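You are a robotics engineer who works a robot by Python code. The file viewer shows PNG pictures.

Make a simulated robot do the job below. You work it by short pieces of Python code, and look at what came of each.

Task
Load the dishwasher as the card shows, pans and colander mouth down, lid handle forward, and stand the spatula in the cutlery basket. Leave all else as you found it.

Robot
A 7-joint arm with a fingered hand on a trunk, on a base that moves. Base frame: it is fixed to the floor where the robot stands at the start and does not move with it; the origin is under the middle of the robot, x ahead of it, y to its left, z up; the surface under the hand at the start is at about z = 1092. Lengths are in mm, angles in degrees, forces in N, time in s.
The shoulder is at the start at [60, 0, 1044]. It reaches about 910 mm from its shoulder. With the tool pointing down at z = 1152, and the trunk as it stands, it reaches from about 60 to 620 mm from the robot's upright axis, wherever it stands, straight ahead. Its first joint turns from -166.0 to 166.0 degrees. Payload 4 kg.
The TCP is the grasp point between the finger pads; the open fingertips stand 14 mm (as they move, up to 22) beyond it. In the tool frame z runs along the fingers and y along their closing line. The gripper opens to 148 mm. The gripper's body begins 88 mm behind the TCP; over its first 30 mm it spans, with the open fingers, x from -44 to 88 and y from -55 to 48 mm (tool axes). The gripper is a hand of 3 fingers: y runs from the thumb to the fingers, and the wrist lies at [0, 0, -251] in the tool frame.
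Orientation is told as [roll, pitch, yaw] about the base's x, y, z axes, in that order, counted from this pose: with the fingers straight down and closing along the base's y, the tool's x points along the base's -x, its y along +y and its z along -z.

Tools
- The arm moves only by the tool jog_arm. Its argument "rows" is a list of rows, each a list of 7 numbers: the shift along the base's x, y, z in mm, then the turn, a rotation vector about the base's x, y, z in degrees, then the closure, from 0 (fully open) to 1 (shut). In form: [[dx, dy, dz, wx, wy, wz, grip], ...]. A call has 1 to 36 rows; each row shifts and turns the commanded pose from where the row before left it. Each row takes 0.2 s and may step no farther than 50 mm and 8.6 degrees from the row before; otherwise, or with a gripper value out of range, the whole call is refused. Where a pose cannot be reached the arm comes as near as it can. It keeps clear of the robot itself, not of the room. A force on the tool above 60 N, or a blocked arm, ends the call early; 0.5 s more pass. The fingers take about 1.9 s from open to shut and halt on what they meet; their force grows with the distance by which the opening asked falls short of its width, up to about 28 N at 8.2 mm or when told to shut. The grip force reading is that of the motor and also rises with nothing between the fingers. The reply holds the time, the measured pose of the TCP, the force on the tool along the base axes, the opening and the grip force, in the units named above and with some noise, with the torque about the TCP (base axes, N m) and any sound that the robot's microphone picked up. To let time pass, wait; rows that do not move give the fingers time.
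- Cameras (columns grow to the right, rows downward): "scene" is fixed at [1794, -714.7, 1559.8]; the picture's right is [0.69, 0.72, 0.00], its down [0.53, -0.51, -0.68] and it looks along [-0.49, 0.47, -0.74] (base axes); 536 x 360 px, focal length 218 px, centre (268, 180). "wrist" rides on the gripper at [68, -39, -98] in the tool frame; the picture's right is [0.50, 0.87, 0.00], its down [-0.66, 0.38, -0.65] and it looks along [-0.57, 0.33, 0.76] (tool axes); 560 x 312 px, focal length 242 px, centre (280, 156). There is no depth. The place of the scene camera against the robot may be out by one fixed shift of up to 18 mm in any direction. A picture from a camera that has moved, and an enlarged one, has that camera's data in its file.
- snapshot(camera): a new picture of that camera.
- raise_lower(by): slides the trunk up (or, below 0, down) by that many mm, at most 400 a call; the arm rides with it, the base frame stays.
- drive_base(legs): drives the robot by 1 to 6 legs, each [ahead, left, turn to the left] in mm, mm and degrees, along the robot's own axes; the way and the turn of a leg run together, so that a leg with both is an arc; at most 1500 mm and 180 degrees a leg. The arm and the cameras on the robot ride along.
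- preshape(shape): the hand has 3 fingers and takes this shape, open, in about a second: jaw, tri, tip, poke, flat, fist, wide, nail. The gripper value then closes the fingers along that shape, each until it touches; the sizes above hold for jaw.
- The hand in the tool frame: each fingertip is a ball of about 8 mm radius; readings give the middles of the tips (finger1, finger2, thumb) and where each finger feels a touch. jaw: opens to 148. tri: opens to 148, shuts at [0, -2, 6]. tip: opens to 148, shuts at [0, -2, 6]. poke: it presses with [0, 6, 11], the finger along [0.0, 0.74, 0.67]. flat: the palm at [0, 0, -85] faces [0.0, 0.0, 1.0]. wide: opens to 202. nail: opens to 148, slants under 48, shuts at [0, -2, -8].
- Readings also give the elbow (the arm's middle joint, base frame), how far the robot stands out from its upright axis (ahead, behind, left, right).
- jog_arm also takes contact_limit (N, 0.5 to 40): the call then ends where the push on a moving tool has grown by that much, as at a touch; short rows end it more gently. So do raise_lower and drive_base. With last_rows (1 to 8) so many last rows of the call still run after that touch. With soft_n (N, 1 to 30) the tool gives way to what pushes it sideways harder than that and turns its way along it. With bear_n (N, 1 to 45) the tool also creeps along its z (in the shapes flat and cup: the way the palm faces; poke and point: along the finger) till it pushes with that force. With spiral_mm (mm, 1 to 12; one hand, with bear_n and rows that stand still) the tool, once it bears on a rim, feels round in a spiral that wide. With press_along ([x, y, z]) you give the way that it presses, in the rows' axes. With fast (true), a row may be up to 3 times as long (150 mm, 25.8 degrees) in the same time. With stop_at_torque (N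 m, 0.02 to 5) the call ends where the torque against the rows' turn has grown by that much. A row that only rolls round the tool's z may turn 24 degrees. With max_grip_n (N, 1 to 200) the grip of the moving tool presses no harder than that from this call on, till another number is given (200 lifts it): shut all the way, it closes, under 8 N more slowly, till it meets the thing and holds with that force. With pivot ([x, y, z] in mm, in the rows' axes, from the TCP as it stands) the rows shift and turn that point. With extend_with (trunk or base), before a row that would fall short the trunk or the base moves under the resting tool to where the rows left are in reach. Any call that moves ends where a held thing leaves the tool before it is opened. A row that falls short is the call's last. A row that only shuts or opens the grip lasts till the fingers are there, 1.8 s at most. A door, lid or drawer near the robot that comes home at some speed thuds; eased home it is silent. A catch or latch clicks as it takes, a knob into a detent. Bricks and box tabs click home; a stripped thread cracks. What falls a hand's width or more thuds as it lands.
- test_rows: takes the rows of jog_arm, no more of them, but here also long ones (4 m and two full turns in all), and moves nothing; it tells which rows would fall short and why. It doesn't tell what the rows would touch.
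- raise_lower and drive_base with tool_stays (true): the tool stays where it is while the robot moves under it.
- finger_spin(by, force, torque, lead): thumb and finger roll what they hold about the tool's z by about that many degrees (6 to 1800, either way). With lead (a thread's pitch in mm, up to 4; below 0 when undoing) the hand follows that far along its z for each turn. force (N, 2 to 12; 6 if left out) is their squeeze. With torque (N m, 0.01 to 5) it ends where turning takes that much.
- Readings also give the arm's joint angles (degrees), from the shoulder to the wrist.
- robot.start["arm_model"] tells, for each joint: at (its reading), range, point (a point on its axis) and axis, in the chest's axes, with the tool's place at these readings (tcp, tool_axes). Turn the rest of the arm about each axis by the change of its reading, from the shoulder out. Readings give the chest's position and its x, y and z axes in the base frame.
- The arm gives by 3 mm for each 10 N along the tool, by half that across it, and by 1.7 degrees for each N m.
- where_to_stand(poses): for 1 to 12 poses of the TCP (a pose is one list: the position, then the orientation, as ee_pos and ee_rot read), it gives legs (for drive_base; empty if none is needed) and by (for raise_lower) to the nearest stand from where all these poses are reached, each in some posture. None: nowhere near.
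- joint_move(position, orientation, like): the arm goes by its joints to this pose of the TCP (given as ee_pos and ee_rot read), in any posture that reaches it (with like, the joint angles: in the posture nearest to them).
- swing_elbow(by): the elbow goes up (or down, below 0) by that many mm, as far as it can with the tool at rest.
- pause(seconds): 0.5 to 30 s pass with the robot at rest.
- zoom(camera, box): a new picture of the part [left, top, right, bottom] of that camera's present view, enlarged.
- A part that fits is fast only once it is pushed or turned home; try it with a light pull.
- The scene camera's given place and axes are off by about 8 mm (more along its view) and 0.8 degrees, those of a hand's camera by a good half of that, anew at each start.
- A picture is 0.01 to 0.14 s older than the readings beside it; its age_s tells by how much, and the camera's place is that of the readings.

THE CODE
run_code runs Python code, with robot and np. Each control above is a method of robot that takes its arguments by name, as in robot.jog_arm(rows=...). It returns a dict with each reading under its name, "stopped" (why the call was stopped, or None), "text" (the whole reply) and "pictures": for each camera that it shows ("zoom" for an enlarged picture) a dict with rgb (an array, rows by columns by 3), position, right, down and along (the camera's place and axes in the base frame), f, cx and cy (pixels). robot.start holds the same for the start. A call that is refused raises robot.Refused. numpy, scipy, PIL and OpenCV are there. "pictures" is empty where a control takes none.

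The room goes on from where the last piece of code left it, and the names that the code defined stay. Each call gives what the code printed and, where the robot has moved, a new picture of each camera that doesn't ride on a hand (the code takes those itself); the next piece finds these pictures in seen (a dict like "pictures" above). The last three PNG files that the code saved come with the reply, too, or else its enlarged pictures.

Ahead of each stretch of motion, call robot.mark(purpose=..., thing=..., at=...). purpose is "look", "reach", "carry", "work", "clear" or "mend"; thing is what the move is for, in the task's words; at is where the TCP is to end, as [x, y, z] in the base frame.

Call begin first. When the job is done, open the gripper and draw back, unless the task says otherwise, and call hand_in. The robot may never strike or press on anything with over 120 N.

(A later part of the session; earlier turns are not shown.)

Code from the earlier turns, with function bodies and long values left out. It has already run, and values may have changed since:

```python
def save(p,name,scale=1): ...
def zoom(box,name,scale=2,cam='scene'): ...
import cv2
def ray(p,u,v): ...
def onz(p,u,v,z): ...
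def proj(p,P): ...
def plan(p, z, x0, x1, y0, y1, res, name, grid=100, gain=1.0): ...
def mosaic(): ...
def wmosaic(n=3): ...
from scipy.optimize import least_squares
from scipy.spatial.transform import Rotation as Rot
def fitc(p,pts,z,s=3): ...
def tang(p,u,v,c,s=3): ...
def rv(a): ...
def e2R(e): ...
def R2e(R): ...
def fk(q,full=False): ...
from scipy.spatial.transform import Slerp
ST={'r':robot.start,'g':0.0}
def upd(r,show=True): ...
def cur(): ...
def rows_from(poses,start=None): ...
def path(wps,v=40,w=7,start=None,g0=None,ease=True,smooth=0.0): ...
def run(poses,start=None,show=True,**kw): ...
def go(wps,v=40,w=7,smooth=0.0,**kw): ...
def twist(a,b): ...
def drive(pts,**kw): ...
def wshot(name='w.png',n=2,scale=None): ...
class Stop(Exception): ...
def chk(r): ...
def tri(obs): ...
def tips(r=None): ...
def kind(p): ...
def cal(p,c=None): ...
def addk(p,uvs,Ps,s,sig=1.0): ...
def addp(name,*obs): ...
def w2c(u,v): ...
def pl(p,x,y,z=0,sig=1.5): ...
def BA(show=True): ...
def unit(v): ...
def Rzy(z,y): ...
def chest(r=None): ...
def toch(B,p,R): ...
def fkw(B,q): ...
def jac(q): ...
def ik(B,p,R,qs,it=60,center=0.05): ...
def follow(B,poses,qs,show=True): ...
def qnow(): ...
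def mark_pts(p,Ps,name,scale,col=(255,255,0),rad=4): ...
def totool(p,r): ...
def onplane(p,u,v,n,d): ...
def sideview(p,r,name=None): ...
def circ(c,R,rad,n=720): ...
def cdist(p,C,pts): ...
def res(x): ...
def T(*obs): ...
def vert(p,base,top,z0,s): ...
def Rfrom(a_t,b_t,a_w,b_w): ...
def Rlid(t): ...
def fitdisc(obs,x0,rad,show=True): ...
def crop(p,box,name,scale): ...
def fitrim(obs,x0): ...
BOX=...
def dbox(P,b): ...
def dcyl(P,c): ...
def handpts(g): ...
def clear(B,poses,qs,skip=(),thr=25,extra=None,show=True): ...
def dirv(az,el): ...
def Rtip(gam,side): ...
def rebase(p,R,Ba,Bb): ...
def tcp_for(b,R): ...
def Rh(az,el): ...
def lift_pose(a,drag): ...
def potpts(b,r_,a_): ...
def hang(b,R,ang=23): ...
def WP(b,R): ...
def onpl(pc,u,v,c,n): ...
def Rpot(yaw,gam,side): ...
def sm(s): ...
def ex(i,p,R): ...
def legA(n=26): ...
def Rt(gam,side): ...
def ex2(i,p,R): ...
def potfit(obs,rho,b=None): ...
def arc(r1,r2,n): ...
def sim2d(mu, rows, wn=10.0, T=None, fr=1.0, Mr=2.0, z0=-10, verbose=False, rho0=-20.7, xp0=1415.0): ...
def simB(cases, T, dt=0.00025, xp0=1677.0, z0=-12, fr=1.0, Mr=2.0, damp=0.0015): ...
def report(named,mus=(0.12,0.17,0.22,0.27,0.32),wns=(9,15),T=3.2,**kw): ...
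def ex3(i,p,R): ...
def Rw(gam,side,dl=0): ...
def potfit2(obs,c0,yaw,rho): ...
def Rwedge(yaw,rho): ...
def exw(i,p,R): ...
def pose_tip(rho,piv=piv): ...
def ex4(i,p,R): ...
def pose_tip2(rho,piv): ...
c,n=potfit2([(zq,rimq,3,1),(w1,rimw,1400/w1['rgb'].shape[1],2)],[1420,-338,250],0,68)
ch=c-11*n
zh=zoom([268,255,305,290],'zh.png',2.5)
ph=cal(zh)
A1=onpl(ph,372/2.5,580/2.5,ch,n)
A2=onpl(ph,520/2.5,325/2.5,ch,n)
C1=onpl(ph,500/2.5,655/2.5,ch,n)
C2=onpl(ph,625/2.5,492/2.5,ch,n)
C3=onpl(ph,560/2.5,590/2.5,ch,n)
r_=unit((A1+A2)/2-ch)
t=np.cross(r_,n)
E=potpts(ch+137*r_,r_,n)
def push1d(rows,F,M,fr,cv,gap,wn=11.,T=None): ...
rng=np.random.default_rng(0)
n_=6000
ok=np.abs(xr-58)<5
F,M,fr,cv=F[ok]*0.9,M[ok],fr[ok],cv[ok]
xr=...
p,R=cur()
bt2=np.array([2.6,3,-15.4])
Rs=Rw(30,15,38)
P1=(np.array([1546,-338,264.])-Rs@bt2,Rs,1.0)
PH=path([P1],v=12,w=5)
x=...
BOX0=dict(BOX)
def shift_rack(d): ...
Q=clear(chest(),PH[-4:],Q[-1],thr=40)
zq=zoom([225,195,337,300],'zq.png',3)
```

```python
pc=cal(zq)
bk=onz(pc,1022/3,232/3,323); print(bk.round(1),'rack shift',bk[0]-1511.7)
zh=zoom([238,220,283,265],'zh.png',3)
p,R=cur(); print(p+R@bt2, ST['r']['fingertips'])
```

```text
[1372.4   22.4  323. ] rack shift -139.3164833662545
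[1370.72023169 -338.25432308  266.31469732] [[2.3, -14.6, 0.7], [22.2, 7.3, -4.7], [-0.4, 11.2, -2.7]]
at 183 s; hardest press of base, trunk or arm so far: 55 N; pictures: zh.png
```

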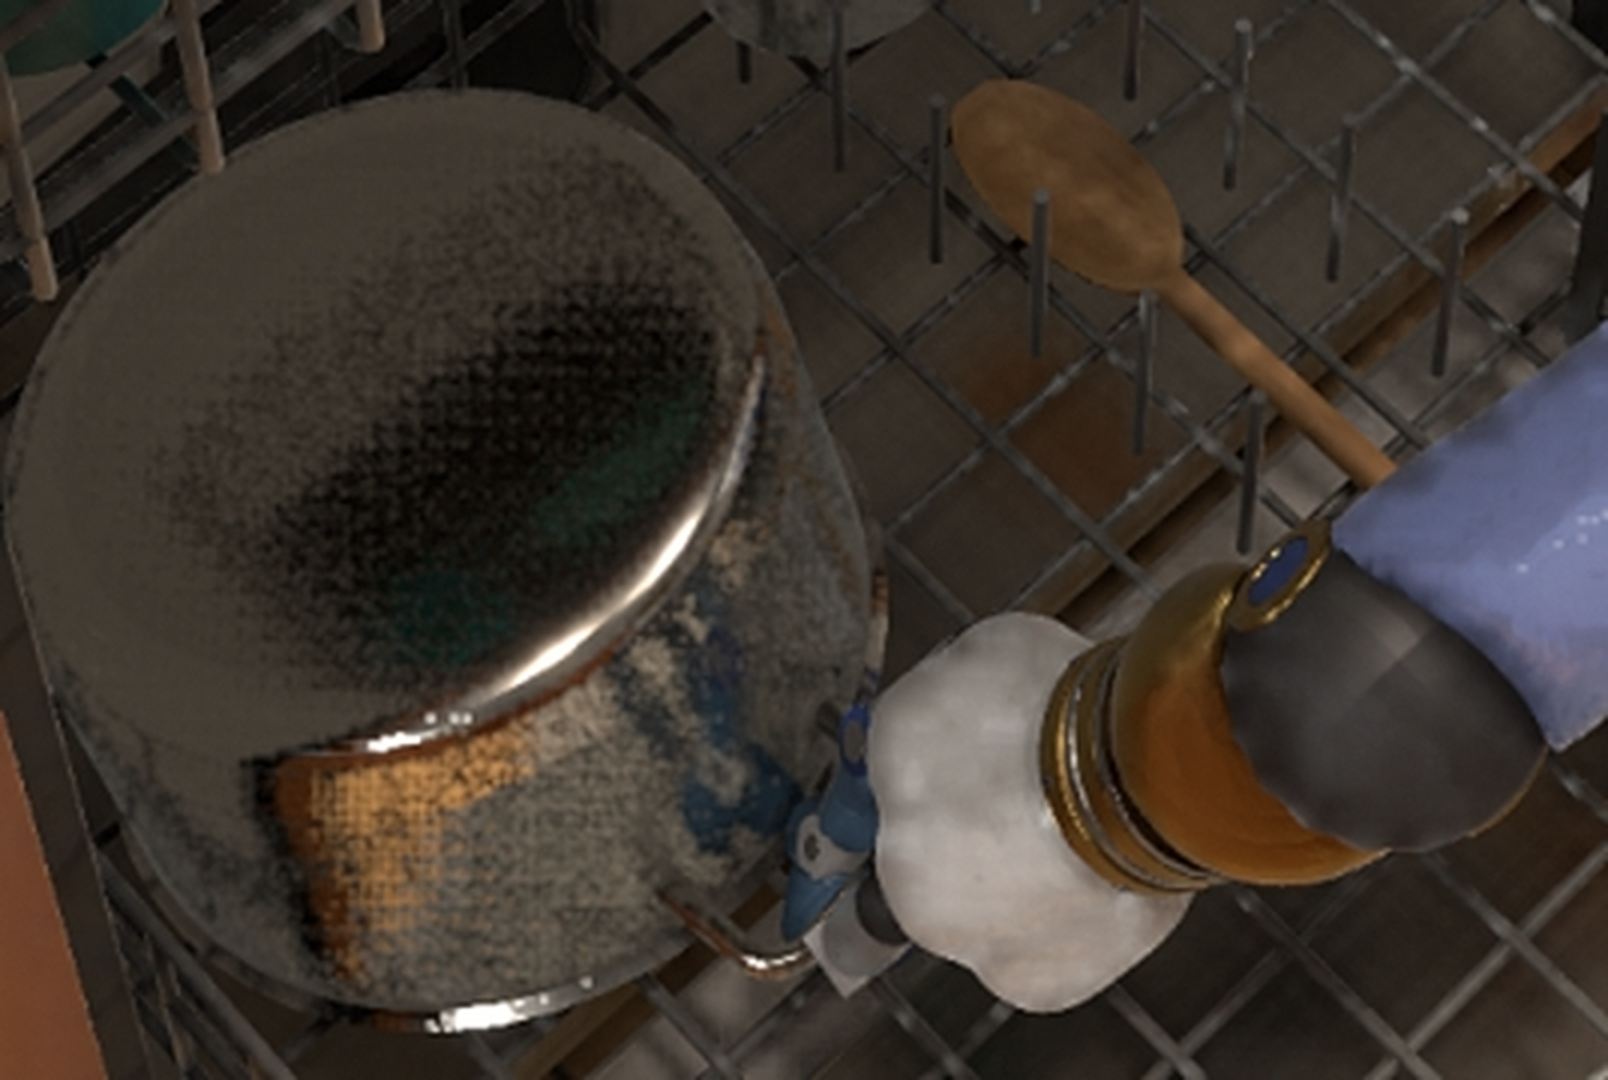

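```python
def potsil(pic,c,n,N=180):
    t=unit(np.cross([0.1,1,0.],n)); u=np.cross(n,t); an=np.linspace(0,2*np.pi,N,endpoint=False); ring=np.cos(an)[:,None]*t+np.sin(an)[:,None]*u
    P=np.concatenate([c-h*n+rr*ring for h,rr in ((0,108),(2,108),(113,104),(118,102.5),(122,99),(124,93))])
    uv=proj(pic,P).astype(np.float32); return cv2.convexHull(uv)
def fitpot(obs,c0,n0,flat=False):
    n0=unit(n0); t=unit(np.cross([0,1,0.],n0)); u=np.cross(n0,t)
    def un(x):
        if flat: return np.array([c0[0]+x[0]-100,c0[1]+x[1]-100,c0[2]]),n0
        return c0+x[:3]-100,unit(n0+t*(x[3]-100)/57+u*(x[4]-100)/57)
    def res(x):
        c,n=un(x); out=[]
        for pic,pts,s in obs:
            H=potsil(cal(pic),c,n); out+=[cv2.pointPolygonTest(H,(float(a/s),float(b/s)),True) for a,b in pts]
        return np.array(out)
    o=least_squares(res,np.full(2 if flat else 5,100.),diff_step=2e-3,loss='soft_l1'); c,n=un(o.x); print('c',c.round(1),'n',n.round(3),'rms',np.sqrt(np.mean(o.fun**2)).round(2)); return c,n
sil=[(5,500),(20,400),(70,305),(150,215),(260,140),(370,100),(480,88),(580,108),(670,165),(740,245),(885,600),(882,660),(180,935),(250,990),(370,1028),(470,1035),(560,1020),(650,985)]
c,n=fitpot([(zh,sil,3)],np.array([1245,-340,230.]),[0.2,0,-0.98])
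ch=c-11*n; ph=cal(zh)
A1=onpl(ph,662/3,895/3,ch,n); A2=onpl(ph,822/3,712/3,ch,n); r_=unit((A1+A2)/2-ch); print(A1.round(),A2.round(),r_.round(3),'upper',(ch+135*r_).round(1),'lower',(ch-135*r_).round(1))
print('rack frame: centre x',ch[0]+139.3,'far handle',(ch-135*r_)[0]+139.3)
```

```text
c [1237.8 -349.1  212.8] n [ 0.168  0.106 -0.98 ] rms 1.07
[1328. -368.  238.] [1322. -305.  243.] [0.972 0.149 0.183] upper [1367.1 -330.1  248.2] lower [1104.7 -370.3  198.9]
rack frame: centre x 1375.2407445817623 far handle 1244.0498864723331
at 183 s; hardest press of base, trunk or arm so far: 55 N; pictures: none, as the robot has not moved
```

```python
p,R=cur(); bnow=p+R@bt2
Rl=Rw(41,14,38-0); Rl=rv([0,0,10])@Rl
ft=np.array(ST['r']['fingertips'])+[0,0,5]
low=((ft-bt2)@Rl.T)[:,2]-10; print('tips below bar',low.round(1))
zb=204+2-low.min(); print('bar z',zb)
bL=np.array([bnow[0]+1,-313,zb])
P1=(bL-Rl@bt2,Rl,1.0)
bF=np.array([bL[0]+2,-313,215.])
def rel(dl,btool,g):
    Rr=rv([0,0,12])@Rw(41,np.interp(dl,[5,38],[4,14]),dl); return (bF-Rr@np.array(btool),Rr,g)
for dl,btool,g in ((30,[2,0,12],0.93),(20,[1,-5,20],0.86),(10,[0,-7,28],0.82),(5,[0,-7,40],0.82),(5,[0,-7,60],0.82)):
    P=rel(dl,btool,g); H,N=handpts(g); W_=H[:,:3]@P[1].T+P[0]
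    cpot=bF-137*dirv(13,0); dw=np.linalg.norm(W_[:,:2]-cpot[:2],axis=1)-104-H[:,3]; dw[W_[:,2]>340]=99
    print(P[0].round(1),'floor',(W_[:,2]-H[:,3]).min().round(1)-204,'wall',dw.min().round(1),N[dw.argmin()])
print(P1[0].round(1))
```

```text
tips below bar [-18.2 -34.  -24.6]
bar z 239.97324609599175
[1380.6 -310.8  224.8] floor -8.5 wall 11.0 thumb0
[1389.8 -309.2  227.4] floor -7.699999999999989 wall 16.0 thumb0
[1396.5 -306.7  231.6] floor -2.5999999999999943 wall 20.4 thumb0
[1404.  -304.3  240.6] floor 7.800000000000011 wall 28.2 thumb0
[1416.6 -300.2  255.6] floor 22.900000000000006 wall 41.3 thumb0
[1359.8 -319.1  231.3]
at 183 s; hardest press of base, trunk or arm so far: 55 N; pictures: none, as the robot has not moved
```

```python
PI=path([P1],v=8,w=3)
robot.mark(purpose='carry',thing='pot',at=[float(x) for x in P1[0]])
r=chk(run(PI))
def relz(dl,btool,g):
    P=rel(dl,btool,g); H,N=handpts(g); W_=H[:,:3]@P[1].T+P[0]; f=(W_[:,2]-H[:,3]).min()-206
    return (P[0]+[0,0,max(0,-f)],P[1],g)
Pa=relz(30,[2,0,10],0.94)
PJ=[((P1[0]+Pa[0])/2,Slerp([0,1],Rot.from_matrix([P1[1],Pa[1]]))(0.5).as_matrix(),0.97),Pa,relz(25,[1.5,-3,14],0.91),relz(20,[1,-5,19],0.88),relz(15,[0,-6,23],0.85),relz(10,[0,-7,29],0.82),relz(6,[0,-7,40],0.82),relz(5,[0,-7,56],0.82),relz(5,[0,-7,66],0.82)]
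print(np.round(rows_from(PJ),1))
robot.mark(purpose='clear',thing='pot',at=[float(x) for x in PJ[-1][0]])
r=run(PJ)
zq=zoom([225,195,337,300],'zq.png',3)
zh=zoom([238,220,283,265],'zh.png',3)
w1=wshot('w1.png',2)
```

```text
t 184.3 stop None pos [1359.8, -318.6, 230.8] rot [-28.8, -33.2, -104.3] F [-0.2, 0.9, 0.7] M [-0.11, 0.19, 0.01] open 0.0 gf 19.8
   q [-19.0, 85.7, -36.2, 70.1, -22.8, 13.1, -29.6] base [1576.3, 359.4, -94.8] chest z 641.9 out [713.0, 338.0, 339.0, 314.0]
   extra {'touch': [None, [-1.7, 10.5, -14.4], [2.0, 1.3, -11.2]], "joints allow a turn about the tool's z of": [270.0, -170.0], 'hardest press of base, trunk or arm so far': '55 N', 'stops so far': '3, the hardest at 63 N'}
[[ 9.8  3.3  2.3  3.3  1.6  3.4  1. ]
 [ 9.8  3.8  1.7  3.2  1.5  3.1  0.9]
 [ 5.   0.6  0.8  4.1  1.8  2.7  0.9]
 [ 4.8  1.4  0.5  4.1  1.7  2.7  0.9]
 [ 3.3  1.8  0.2  4.2  1.6  2.7  0.8]
 [ 4.6  1.3 -0.2  4.2  1.4  2.8  0.8]
 [ 6.9  2.2  4.4  3.4  1.1  2.2  0.8]
 [10.   3.2 12.   0.8  0.3  0.6  0.8]
 [ 6.3  2.   7.5  0.   0.   0.   0.8]]
t 186.6 stop None pos [1420.9, -299.2, 260.2] rot [-40.5, -6.3, -79.2] F [0.3, 0.2, 0.6] M [0.03, 0.02, -0.04] open 26.3 gf 0.0
   q [-19.4, 77.7, -23.8, 70.6, -34.5, 31.5, -58.6] base [1576.3, 359.4, -94.8] chest z 641.9 out [714.0, 338.0, 339.0, 314.0]
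   extra {"joints allow a turn about the tool's z of": [290.0, -130.0], 'hardest press of base, trunk or arm so far': '55 N', 'stops so far': '3, the hardest at 63 N'}
at 187 s; hardest press of base, trunk or arm so far: 55 N; pictures: scene, zq.png, zh.png, w1.png
```

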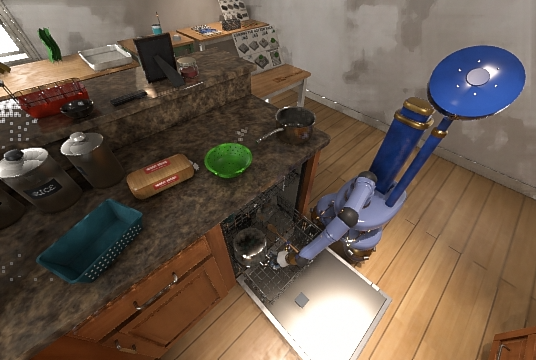

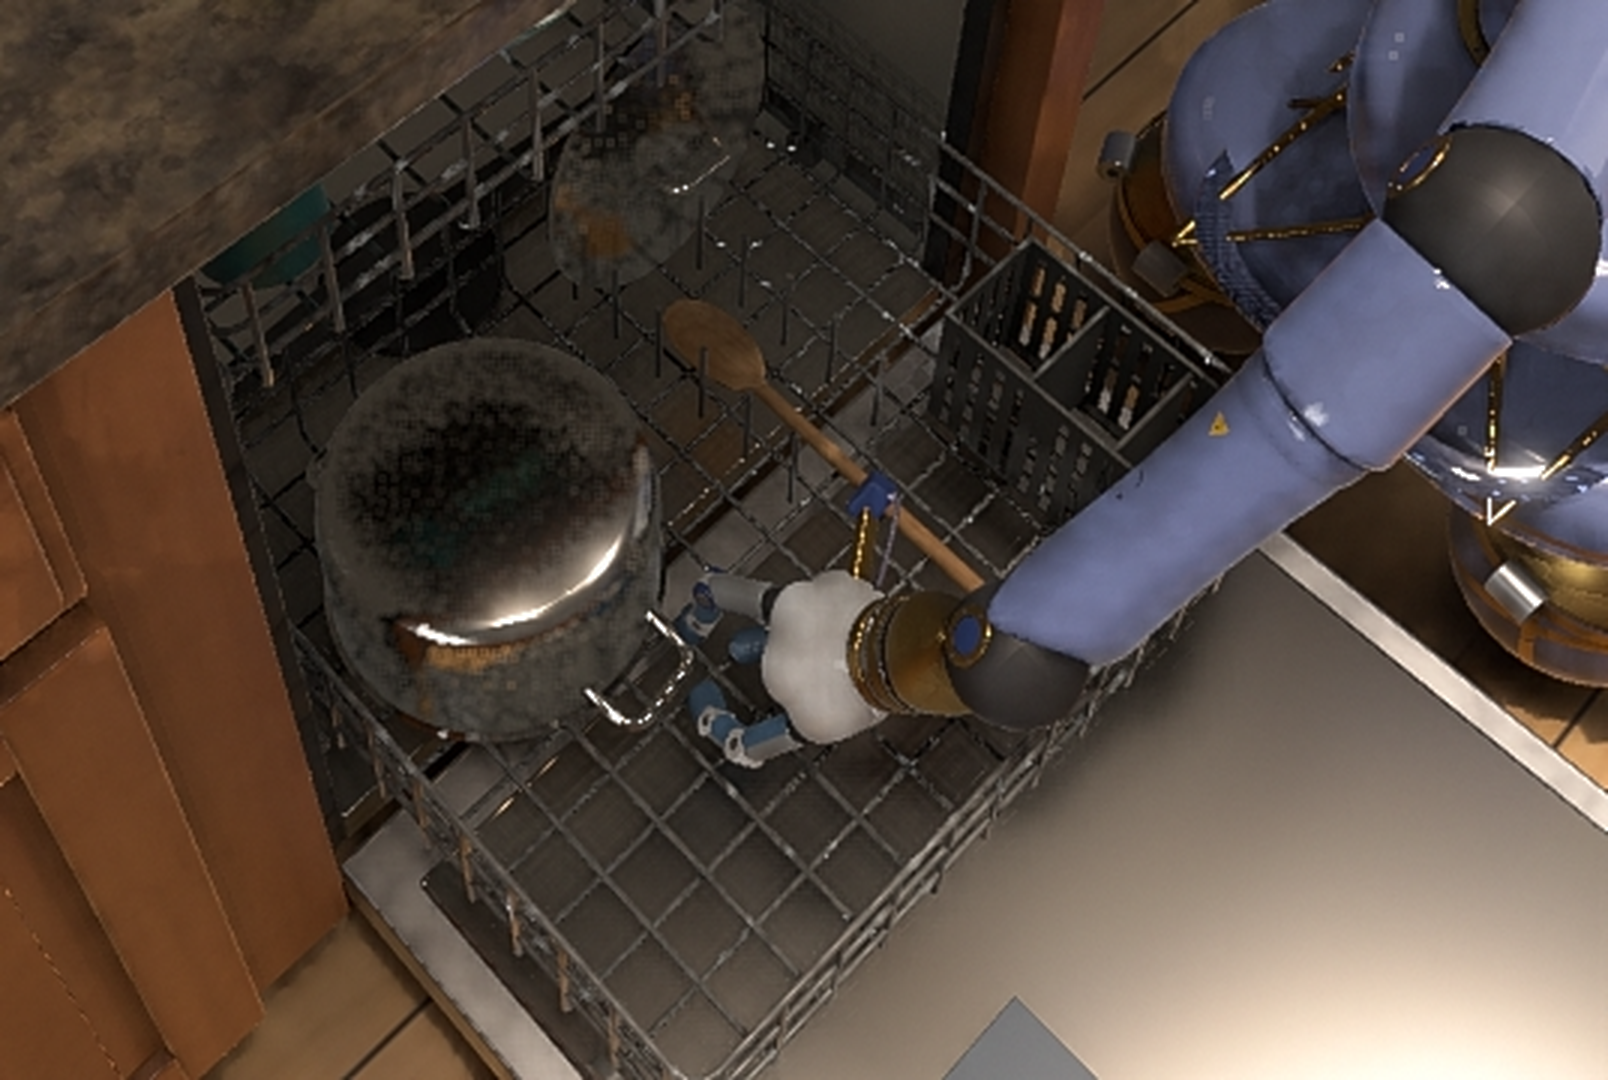

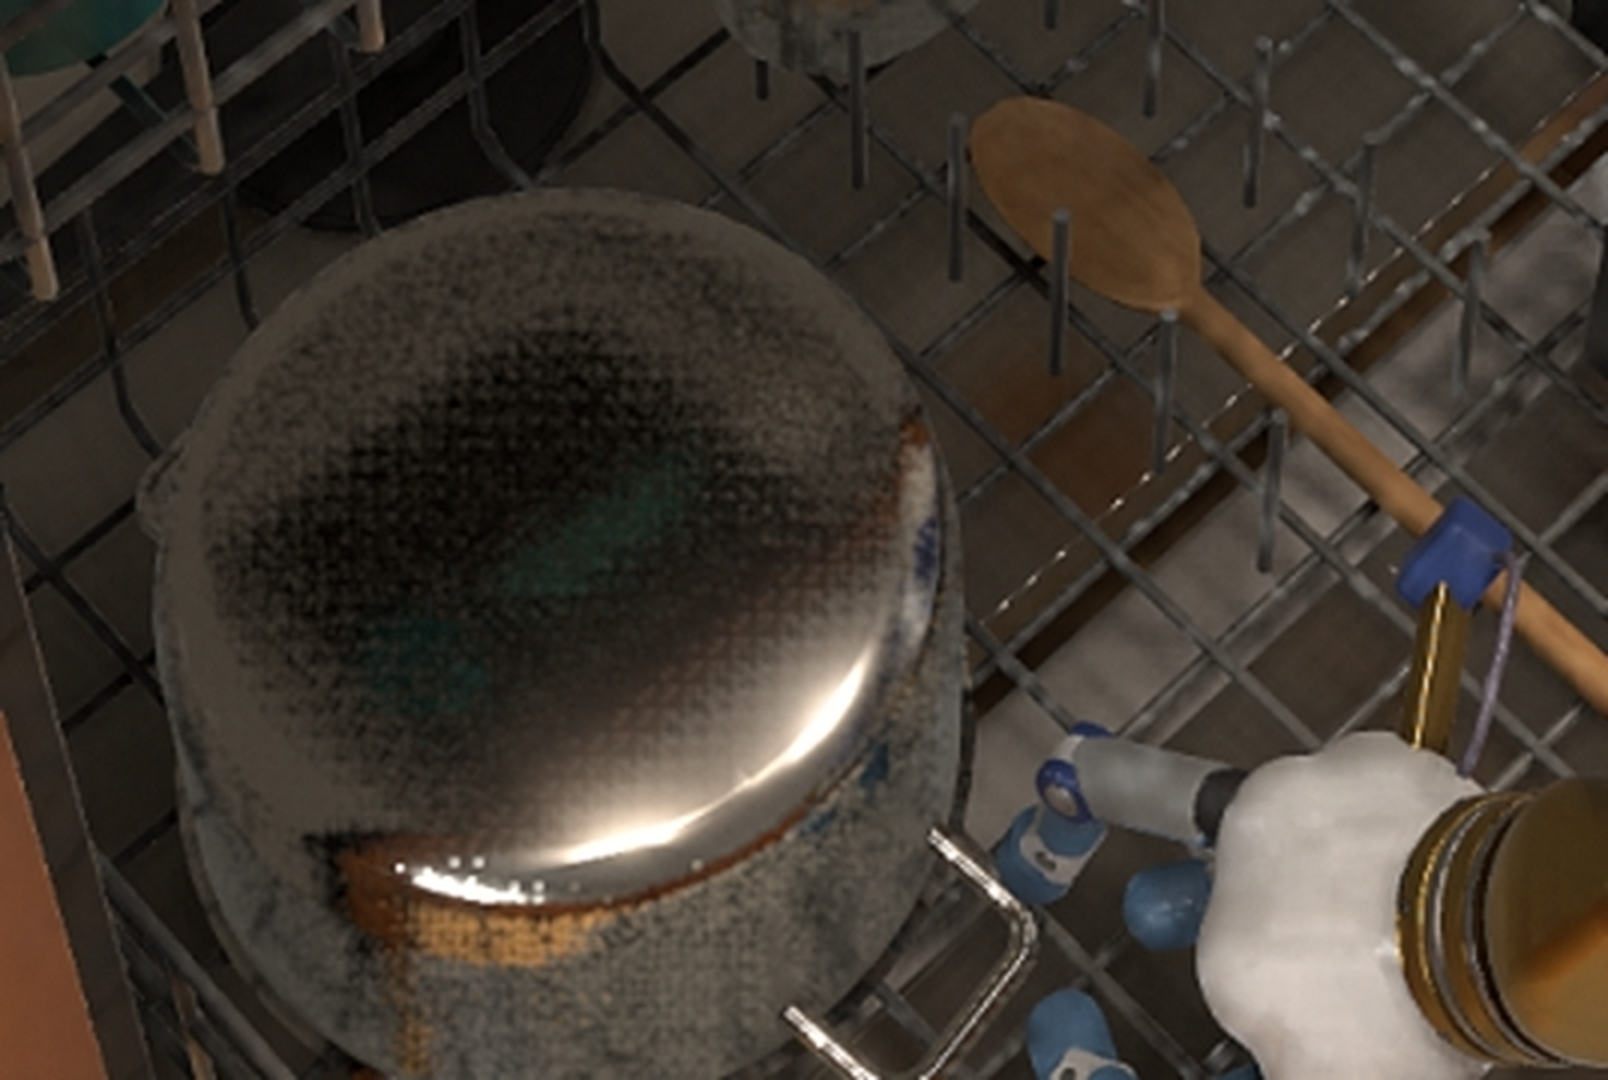

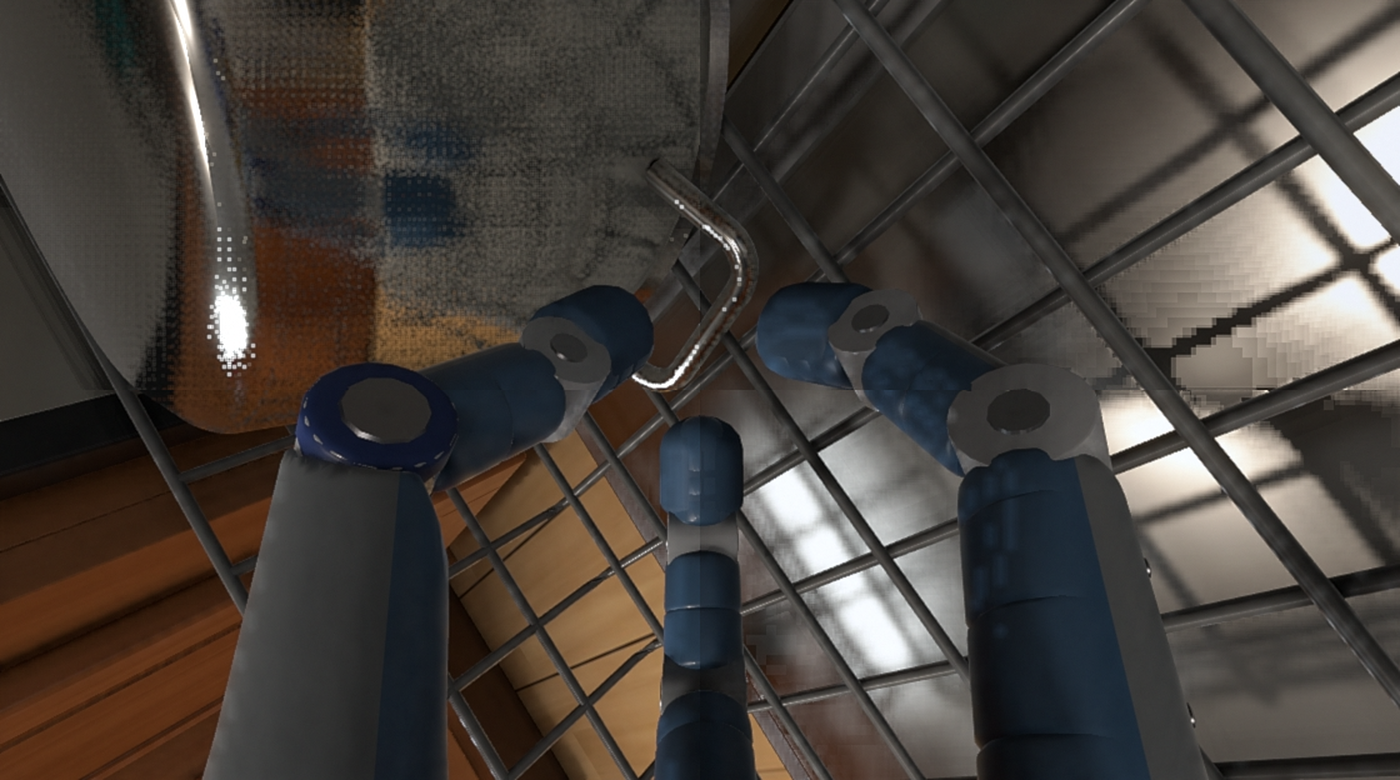

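```python
pc=cal(zq)
bk=onz(pc,1029/3,240/3,323); sh=bk[0]-1511.7; print(bk.round(1),'rack shift',sh)
sil=[(155,600),(165,510),(200,410),(260,320),(350,245),(450,202),(560,187),(680,203),(790,255),(880,335),(935,430),(960,540),(973,720),(965,810),(830,1025),(180,800),(195,890),(250,985),(320,1060)]
c,n=fitpot([(zh,sil,3)],np.array([1255,-342,204.]),[0,0,-1.],flat=True)
ph=cal(zh); A1=onz(ph,788/3,1012/3,216); A2=onz(ph,935/3,833/3,216); m_=(A1+A2)/2-c; print(A1.round(),A2.round(),'yaw',np.degrees(np.arctan2(m_[1],m_[0])).round(1),'rack-frame centre',c[0]-sh,c[1])
print(T((zh,935,833,3),(w1,653,165,1400/w1['rgb'].shape[1])))
```

```text
[1379.5   21.   323. ] rack shift -132.2141623030259
c [1268.9 -347.6  204. ] n [ 0.  0. -1.] rms 1.91
[1367. -359.  216.] [1358. -298.  216.] yaw 11.5 rack-frame centre 1401.1373119909053 -347.5904823791682
(array([1358.9, -299.8,  222.7]), [1.3, 1.3])
at 187 s; hardest press of base, trunk or arm so far: 55 N; pictures: none, as the robot has not moved
```

```python
p,R=cur(); shift_rack(sh)
cP=np.array([1268.9,-347.6,0]); dd=dirv(-20,0); th=np.array([0,-27,11.])
Rj=rv([0,0,-14])@R
def thumb_at(rad,Rr): return (cP+rad*dd+[0,0,275]-Rr@th,Rr,0.82)
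Pa=thumb_at(168,Rj); Pb=thumb_at(113.5-38,Rj)
PK=path([(p+np.array([22,-25,6]),None,0.82),Pa],v=30,smooth=1)
PK+= [((Pa[0]+Pb[0])/2,Rj,0.82),Pb]
Q=clear(chest(),PK,qnow(),thr=30); print(np.round(rows_from(PK),0))
robot.mark(purpose='mend',thing='pot',at=[float(x) for x in Pb[0]])
r=run(PK)
zq=zoom([225,195,337,300],'zq.png',3)
zh=zoom([233,215,283,265],'zh.png',3)
w1=wshot('w1.png',2)
```

```text
worst 57.1 end [ -1. 105. -12.   2. -29.  71. -75.] min [-19.  78. -22.   2. -35.  34. -75.] max [ -1. 105. -12.  68. -28.  74. -59.] elbow [1544.  -17.  522.]
  n 7 close: {}
[[ 10. -11.   3.  -0.   0.  -0.   1.]
 [ 12. -25.   3.   0.  -0.  -2.   1.]
 [  6. -28.   1.  -0.  -0.  -5.   1.]
 [  4. -29.  -0.   0.  -0.  -5.   1.]
 [  2. -15.  -0.   0.   0.  -2.   1.]
 [-43.  16.   0.  -0.  -0.   0.   1.]
 [-43.  16.   0.   0.   0.   0.   1.]]
t 187.9 stop None pos [1449.0, -366.0, 265.7] rot [-40.1, -6.1, -86.7] F [0.7, 0.9, -0.4] M [0.0, -0.03, 0.03] open 26.2 gf 0.1
   q [-10.3, 100.9, -20.8, 12.0, -22.1, 67.3, -72.5] base [1576.3, 359.4, -94.7] chest z 642.2 out [785.0, 338.0, 339.0, 314.0]
   extra {'out of reach, approached as far as the arm can': 'row 4 (row 4: the arm is stretched; short by 27.0 mm and 4.0 degrees)', "joints allow a turn about the tool's z of": [240.0, -100.0], 'hardest press of base, trunk or arm so far': '55 N', 'stops so far': '3, the hardest at 63 N'}
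at 188 s; hardest press of base, trunk or arm so far: 55 N; pictures: scene, zq.png, zh.png, w1.png
```

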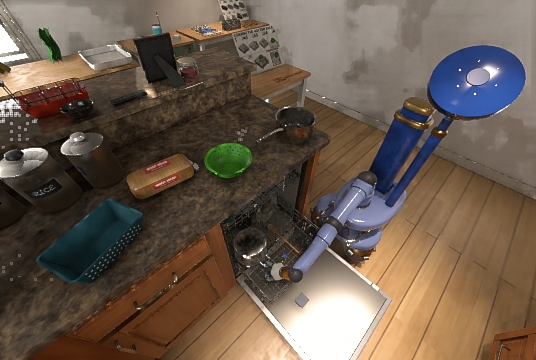

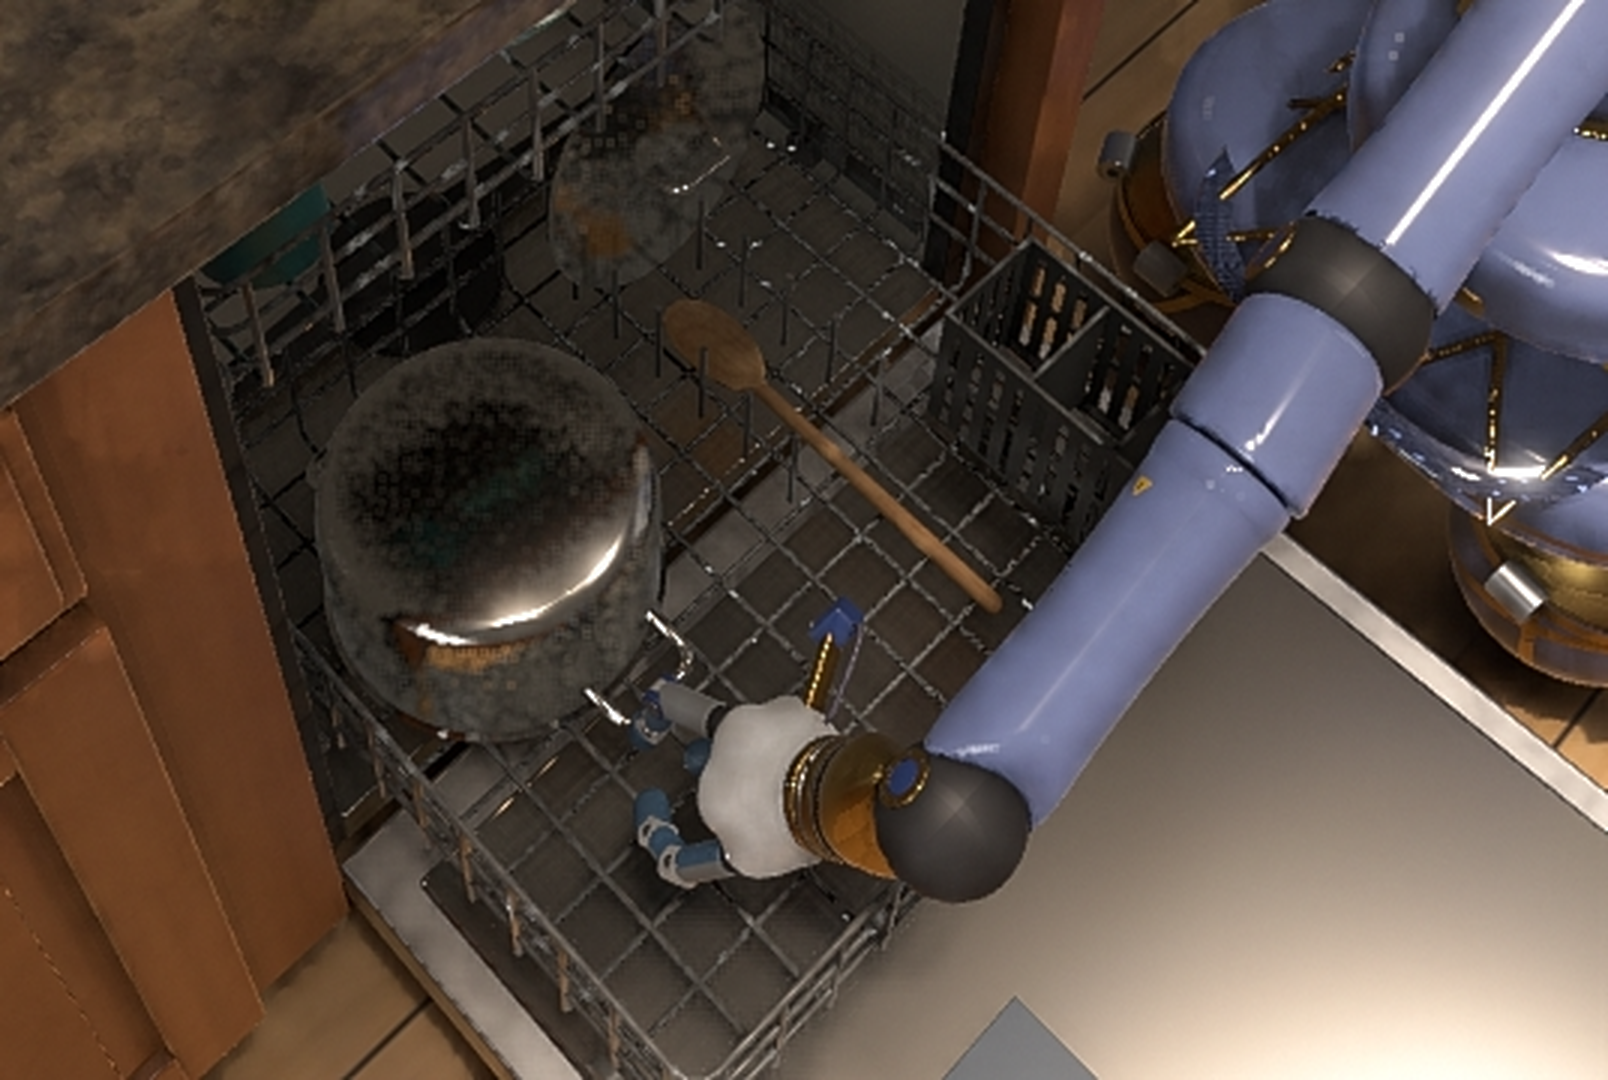

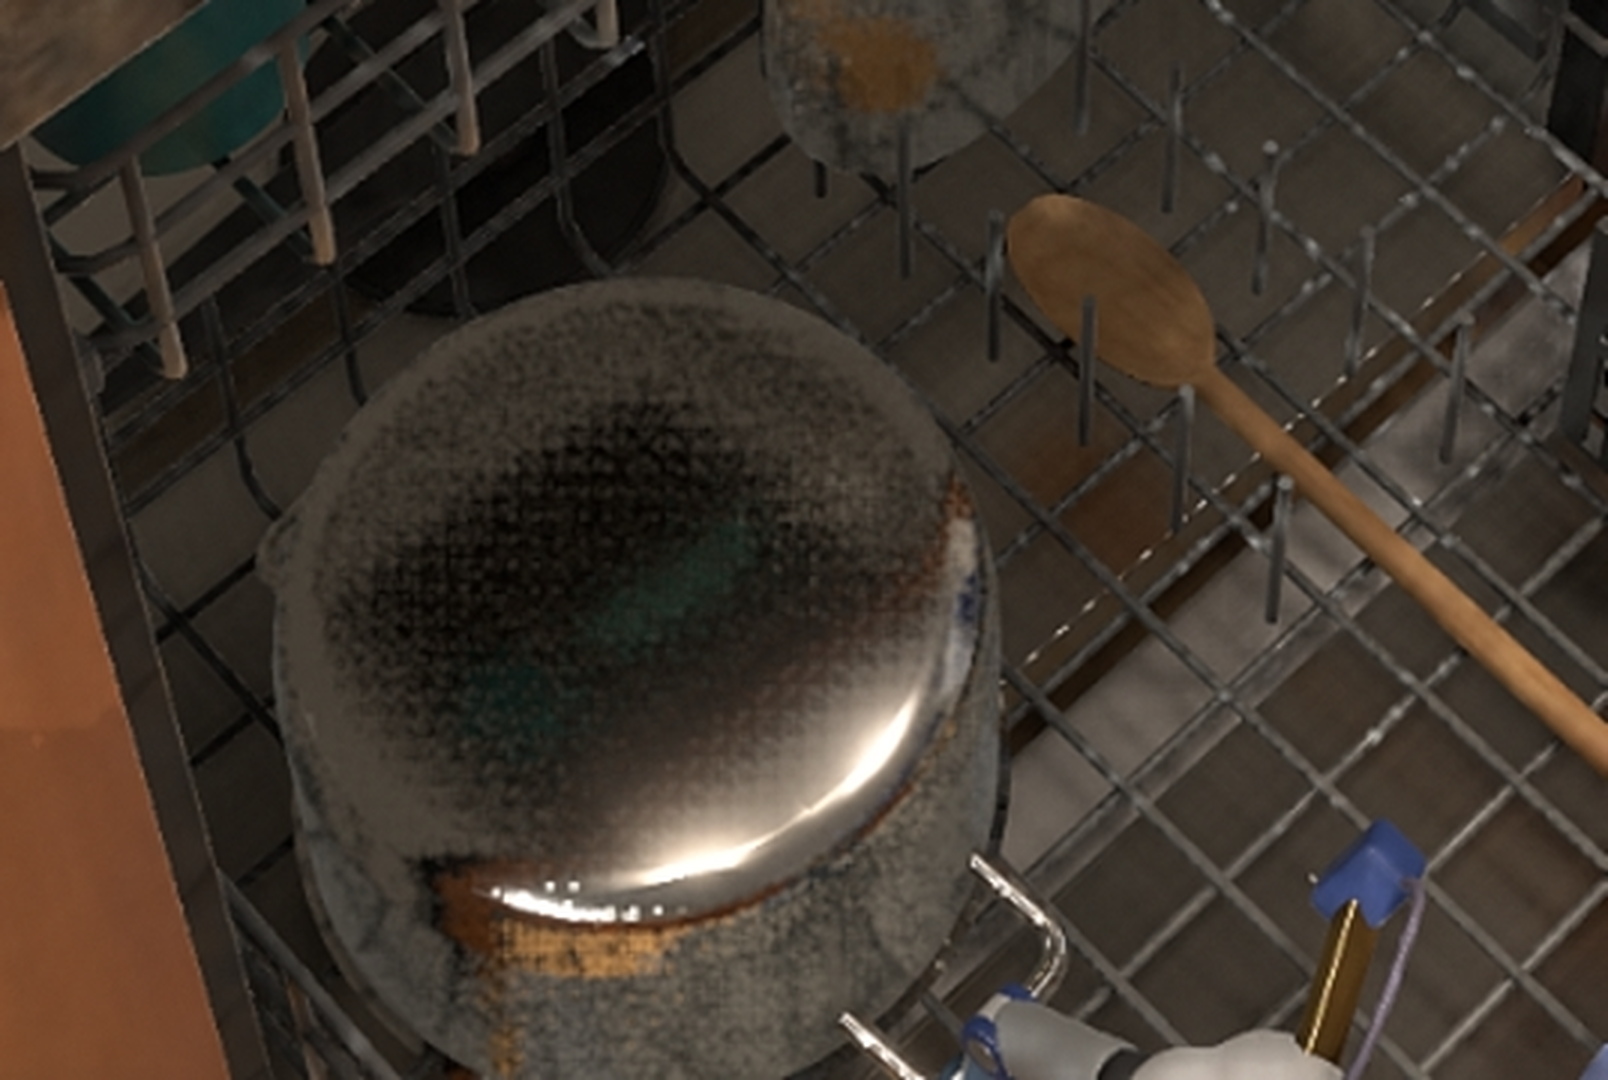

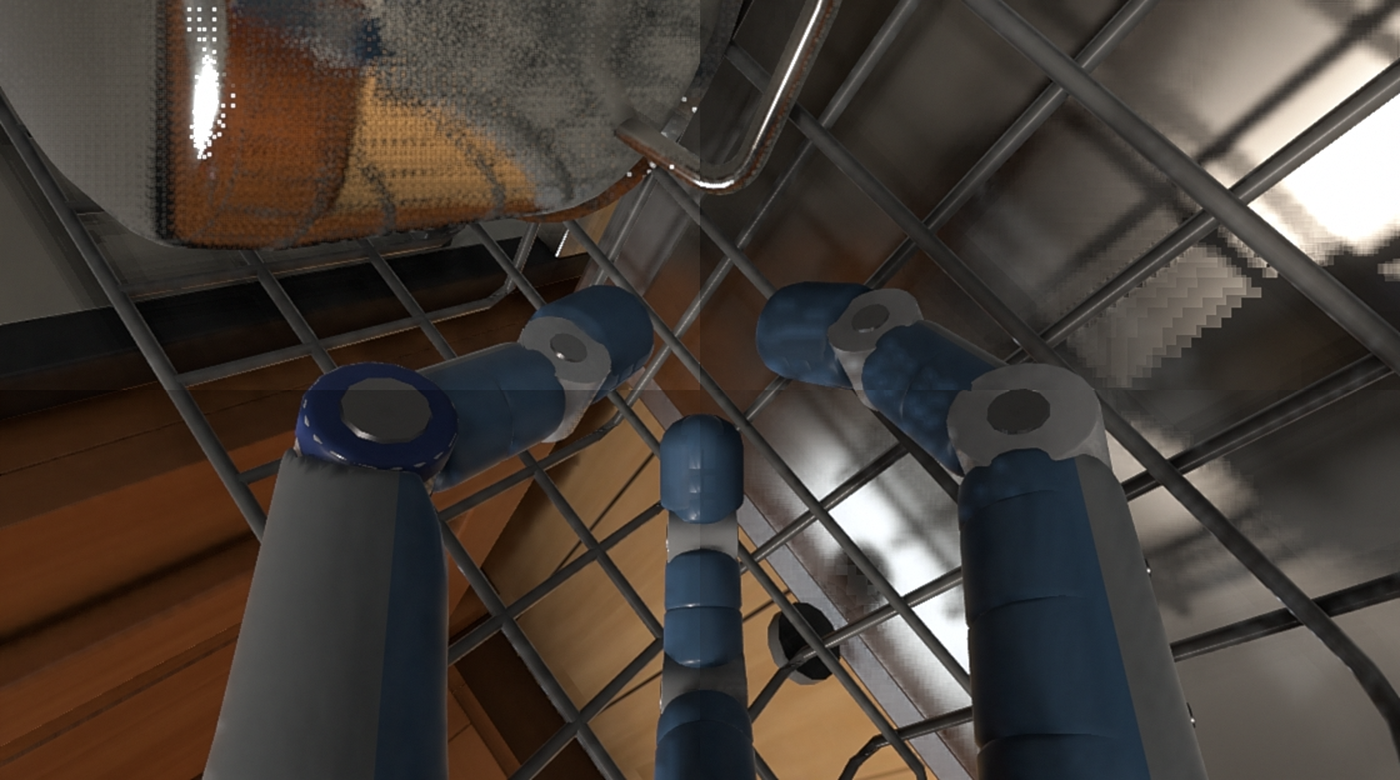

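```python
def safe_run(poses,thr=20,minclr=3,extra=None,skip=(),**kw):
    t=robot.test_rows(rows=rows_from(poses)[:36])['text']
    if not t.startswith('every row'): print(t); raise Stop('reach')
    clear(chest(),poses,qnow(),thr=thr,extra=extra,skip=skip)
    return run(poses,**kw)
p,R=cur(); t0_=p+R@th; dd=unit((t0_-cP)*[1,1,0]); print(t0_,np.linalg.norm((t0_-cP)[:2]))
dd=unit(dd+[0,-0.05,0])
Rj=rv([-6,0,0])@R; t1_=t0_-dd*(np.linalg.norm((t0_-cP)[:2])-113.5+38)
PK=[((t0_+t1_)/2-(rv([-3,0,0])@R)@th,rv([-3,0,0])@R,0.82),(t1_-Rj@th,Rj,0.82)]
robot.mark(purpose='mend',thing='pot',at=[float(x) for x in PK[-1][0]])
r=safe_run(PK)
zq=zoom([225,195,337,300],'zq.png',3)
zh=zoom([228,215,283,268],'zh.png',3)
w1=wshot('w1.png',2)
```

```text
[1421.25284389 -366.6443524   274.62637317] 153.53851764543973
worst 480.6 end [  8. 118. -22.   2. -23. 109. -94.] min [  4. 118. -22.   2. -23. 104. -94.] max [  8. 118. -22.   2. -23. 109. -90.] elbow [1497.   27.  454.]
  n 2 close: {'rackfloor': (-36, 'f22', 0), 'tines1': (-18, 'wrist-112', 1), 'tines2': (-9, 'f11', 0), 'door': (7, 'f20', 0), 'basket': (3, 'f12', 1)}
t 189.1 stop None pos [1369.0, -354.7, 265.7] rot [-40.8, -12.4, -86.5] F [0.0, 0.2, 0.0] M [-0.01, -0.02, 0.0] open 26.1 gf 0.1
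   q [-10.2, 85.9, -22.9, 47.6, -28.9, 40.8, -62.0] base [1576.4, 359.4, -94.8] chest z 639.3 out [778.0, 338.0, 339.0, 314.0]
   extra {'touch': [None, None, [5.5, -28.4, 9.4]], "joints allow a turn about the tool's z of": [270.0, -120.0], 'hardest press of base, trunk or arm so far': '55 N', 'stops so far': '3, the hardest at 63 N'}
at 189 s; hardest press of base, trunk or arm so far: 55 N; pictures: scene, zq.png, zh.png, w1.png
```

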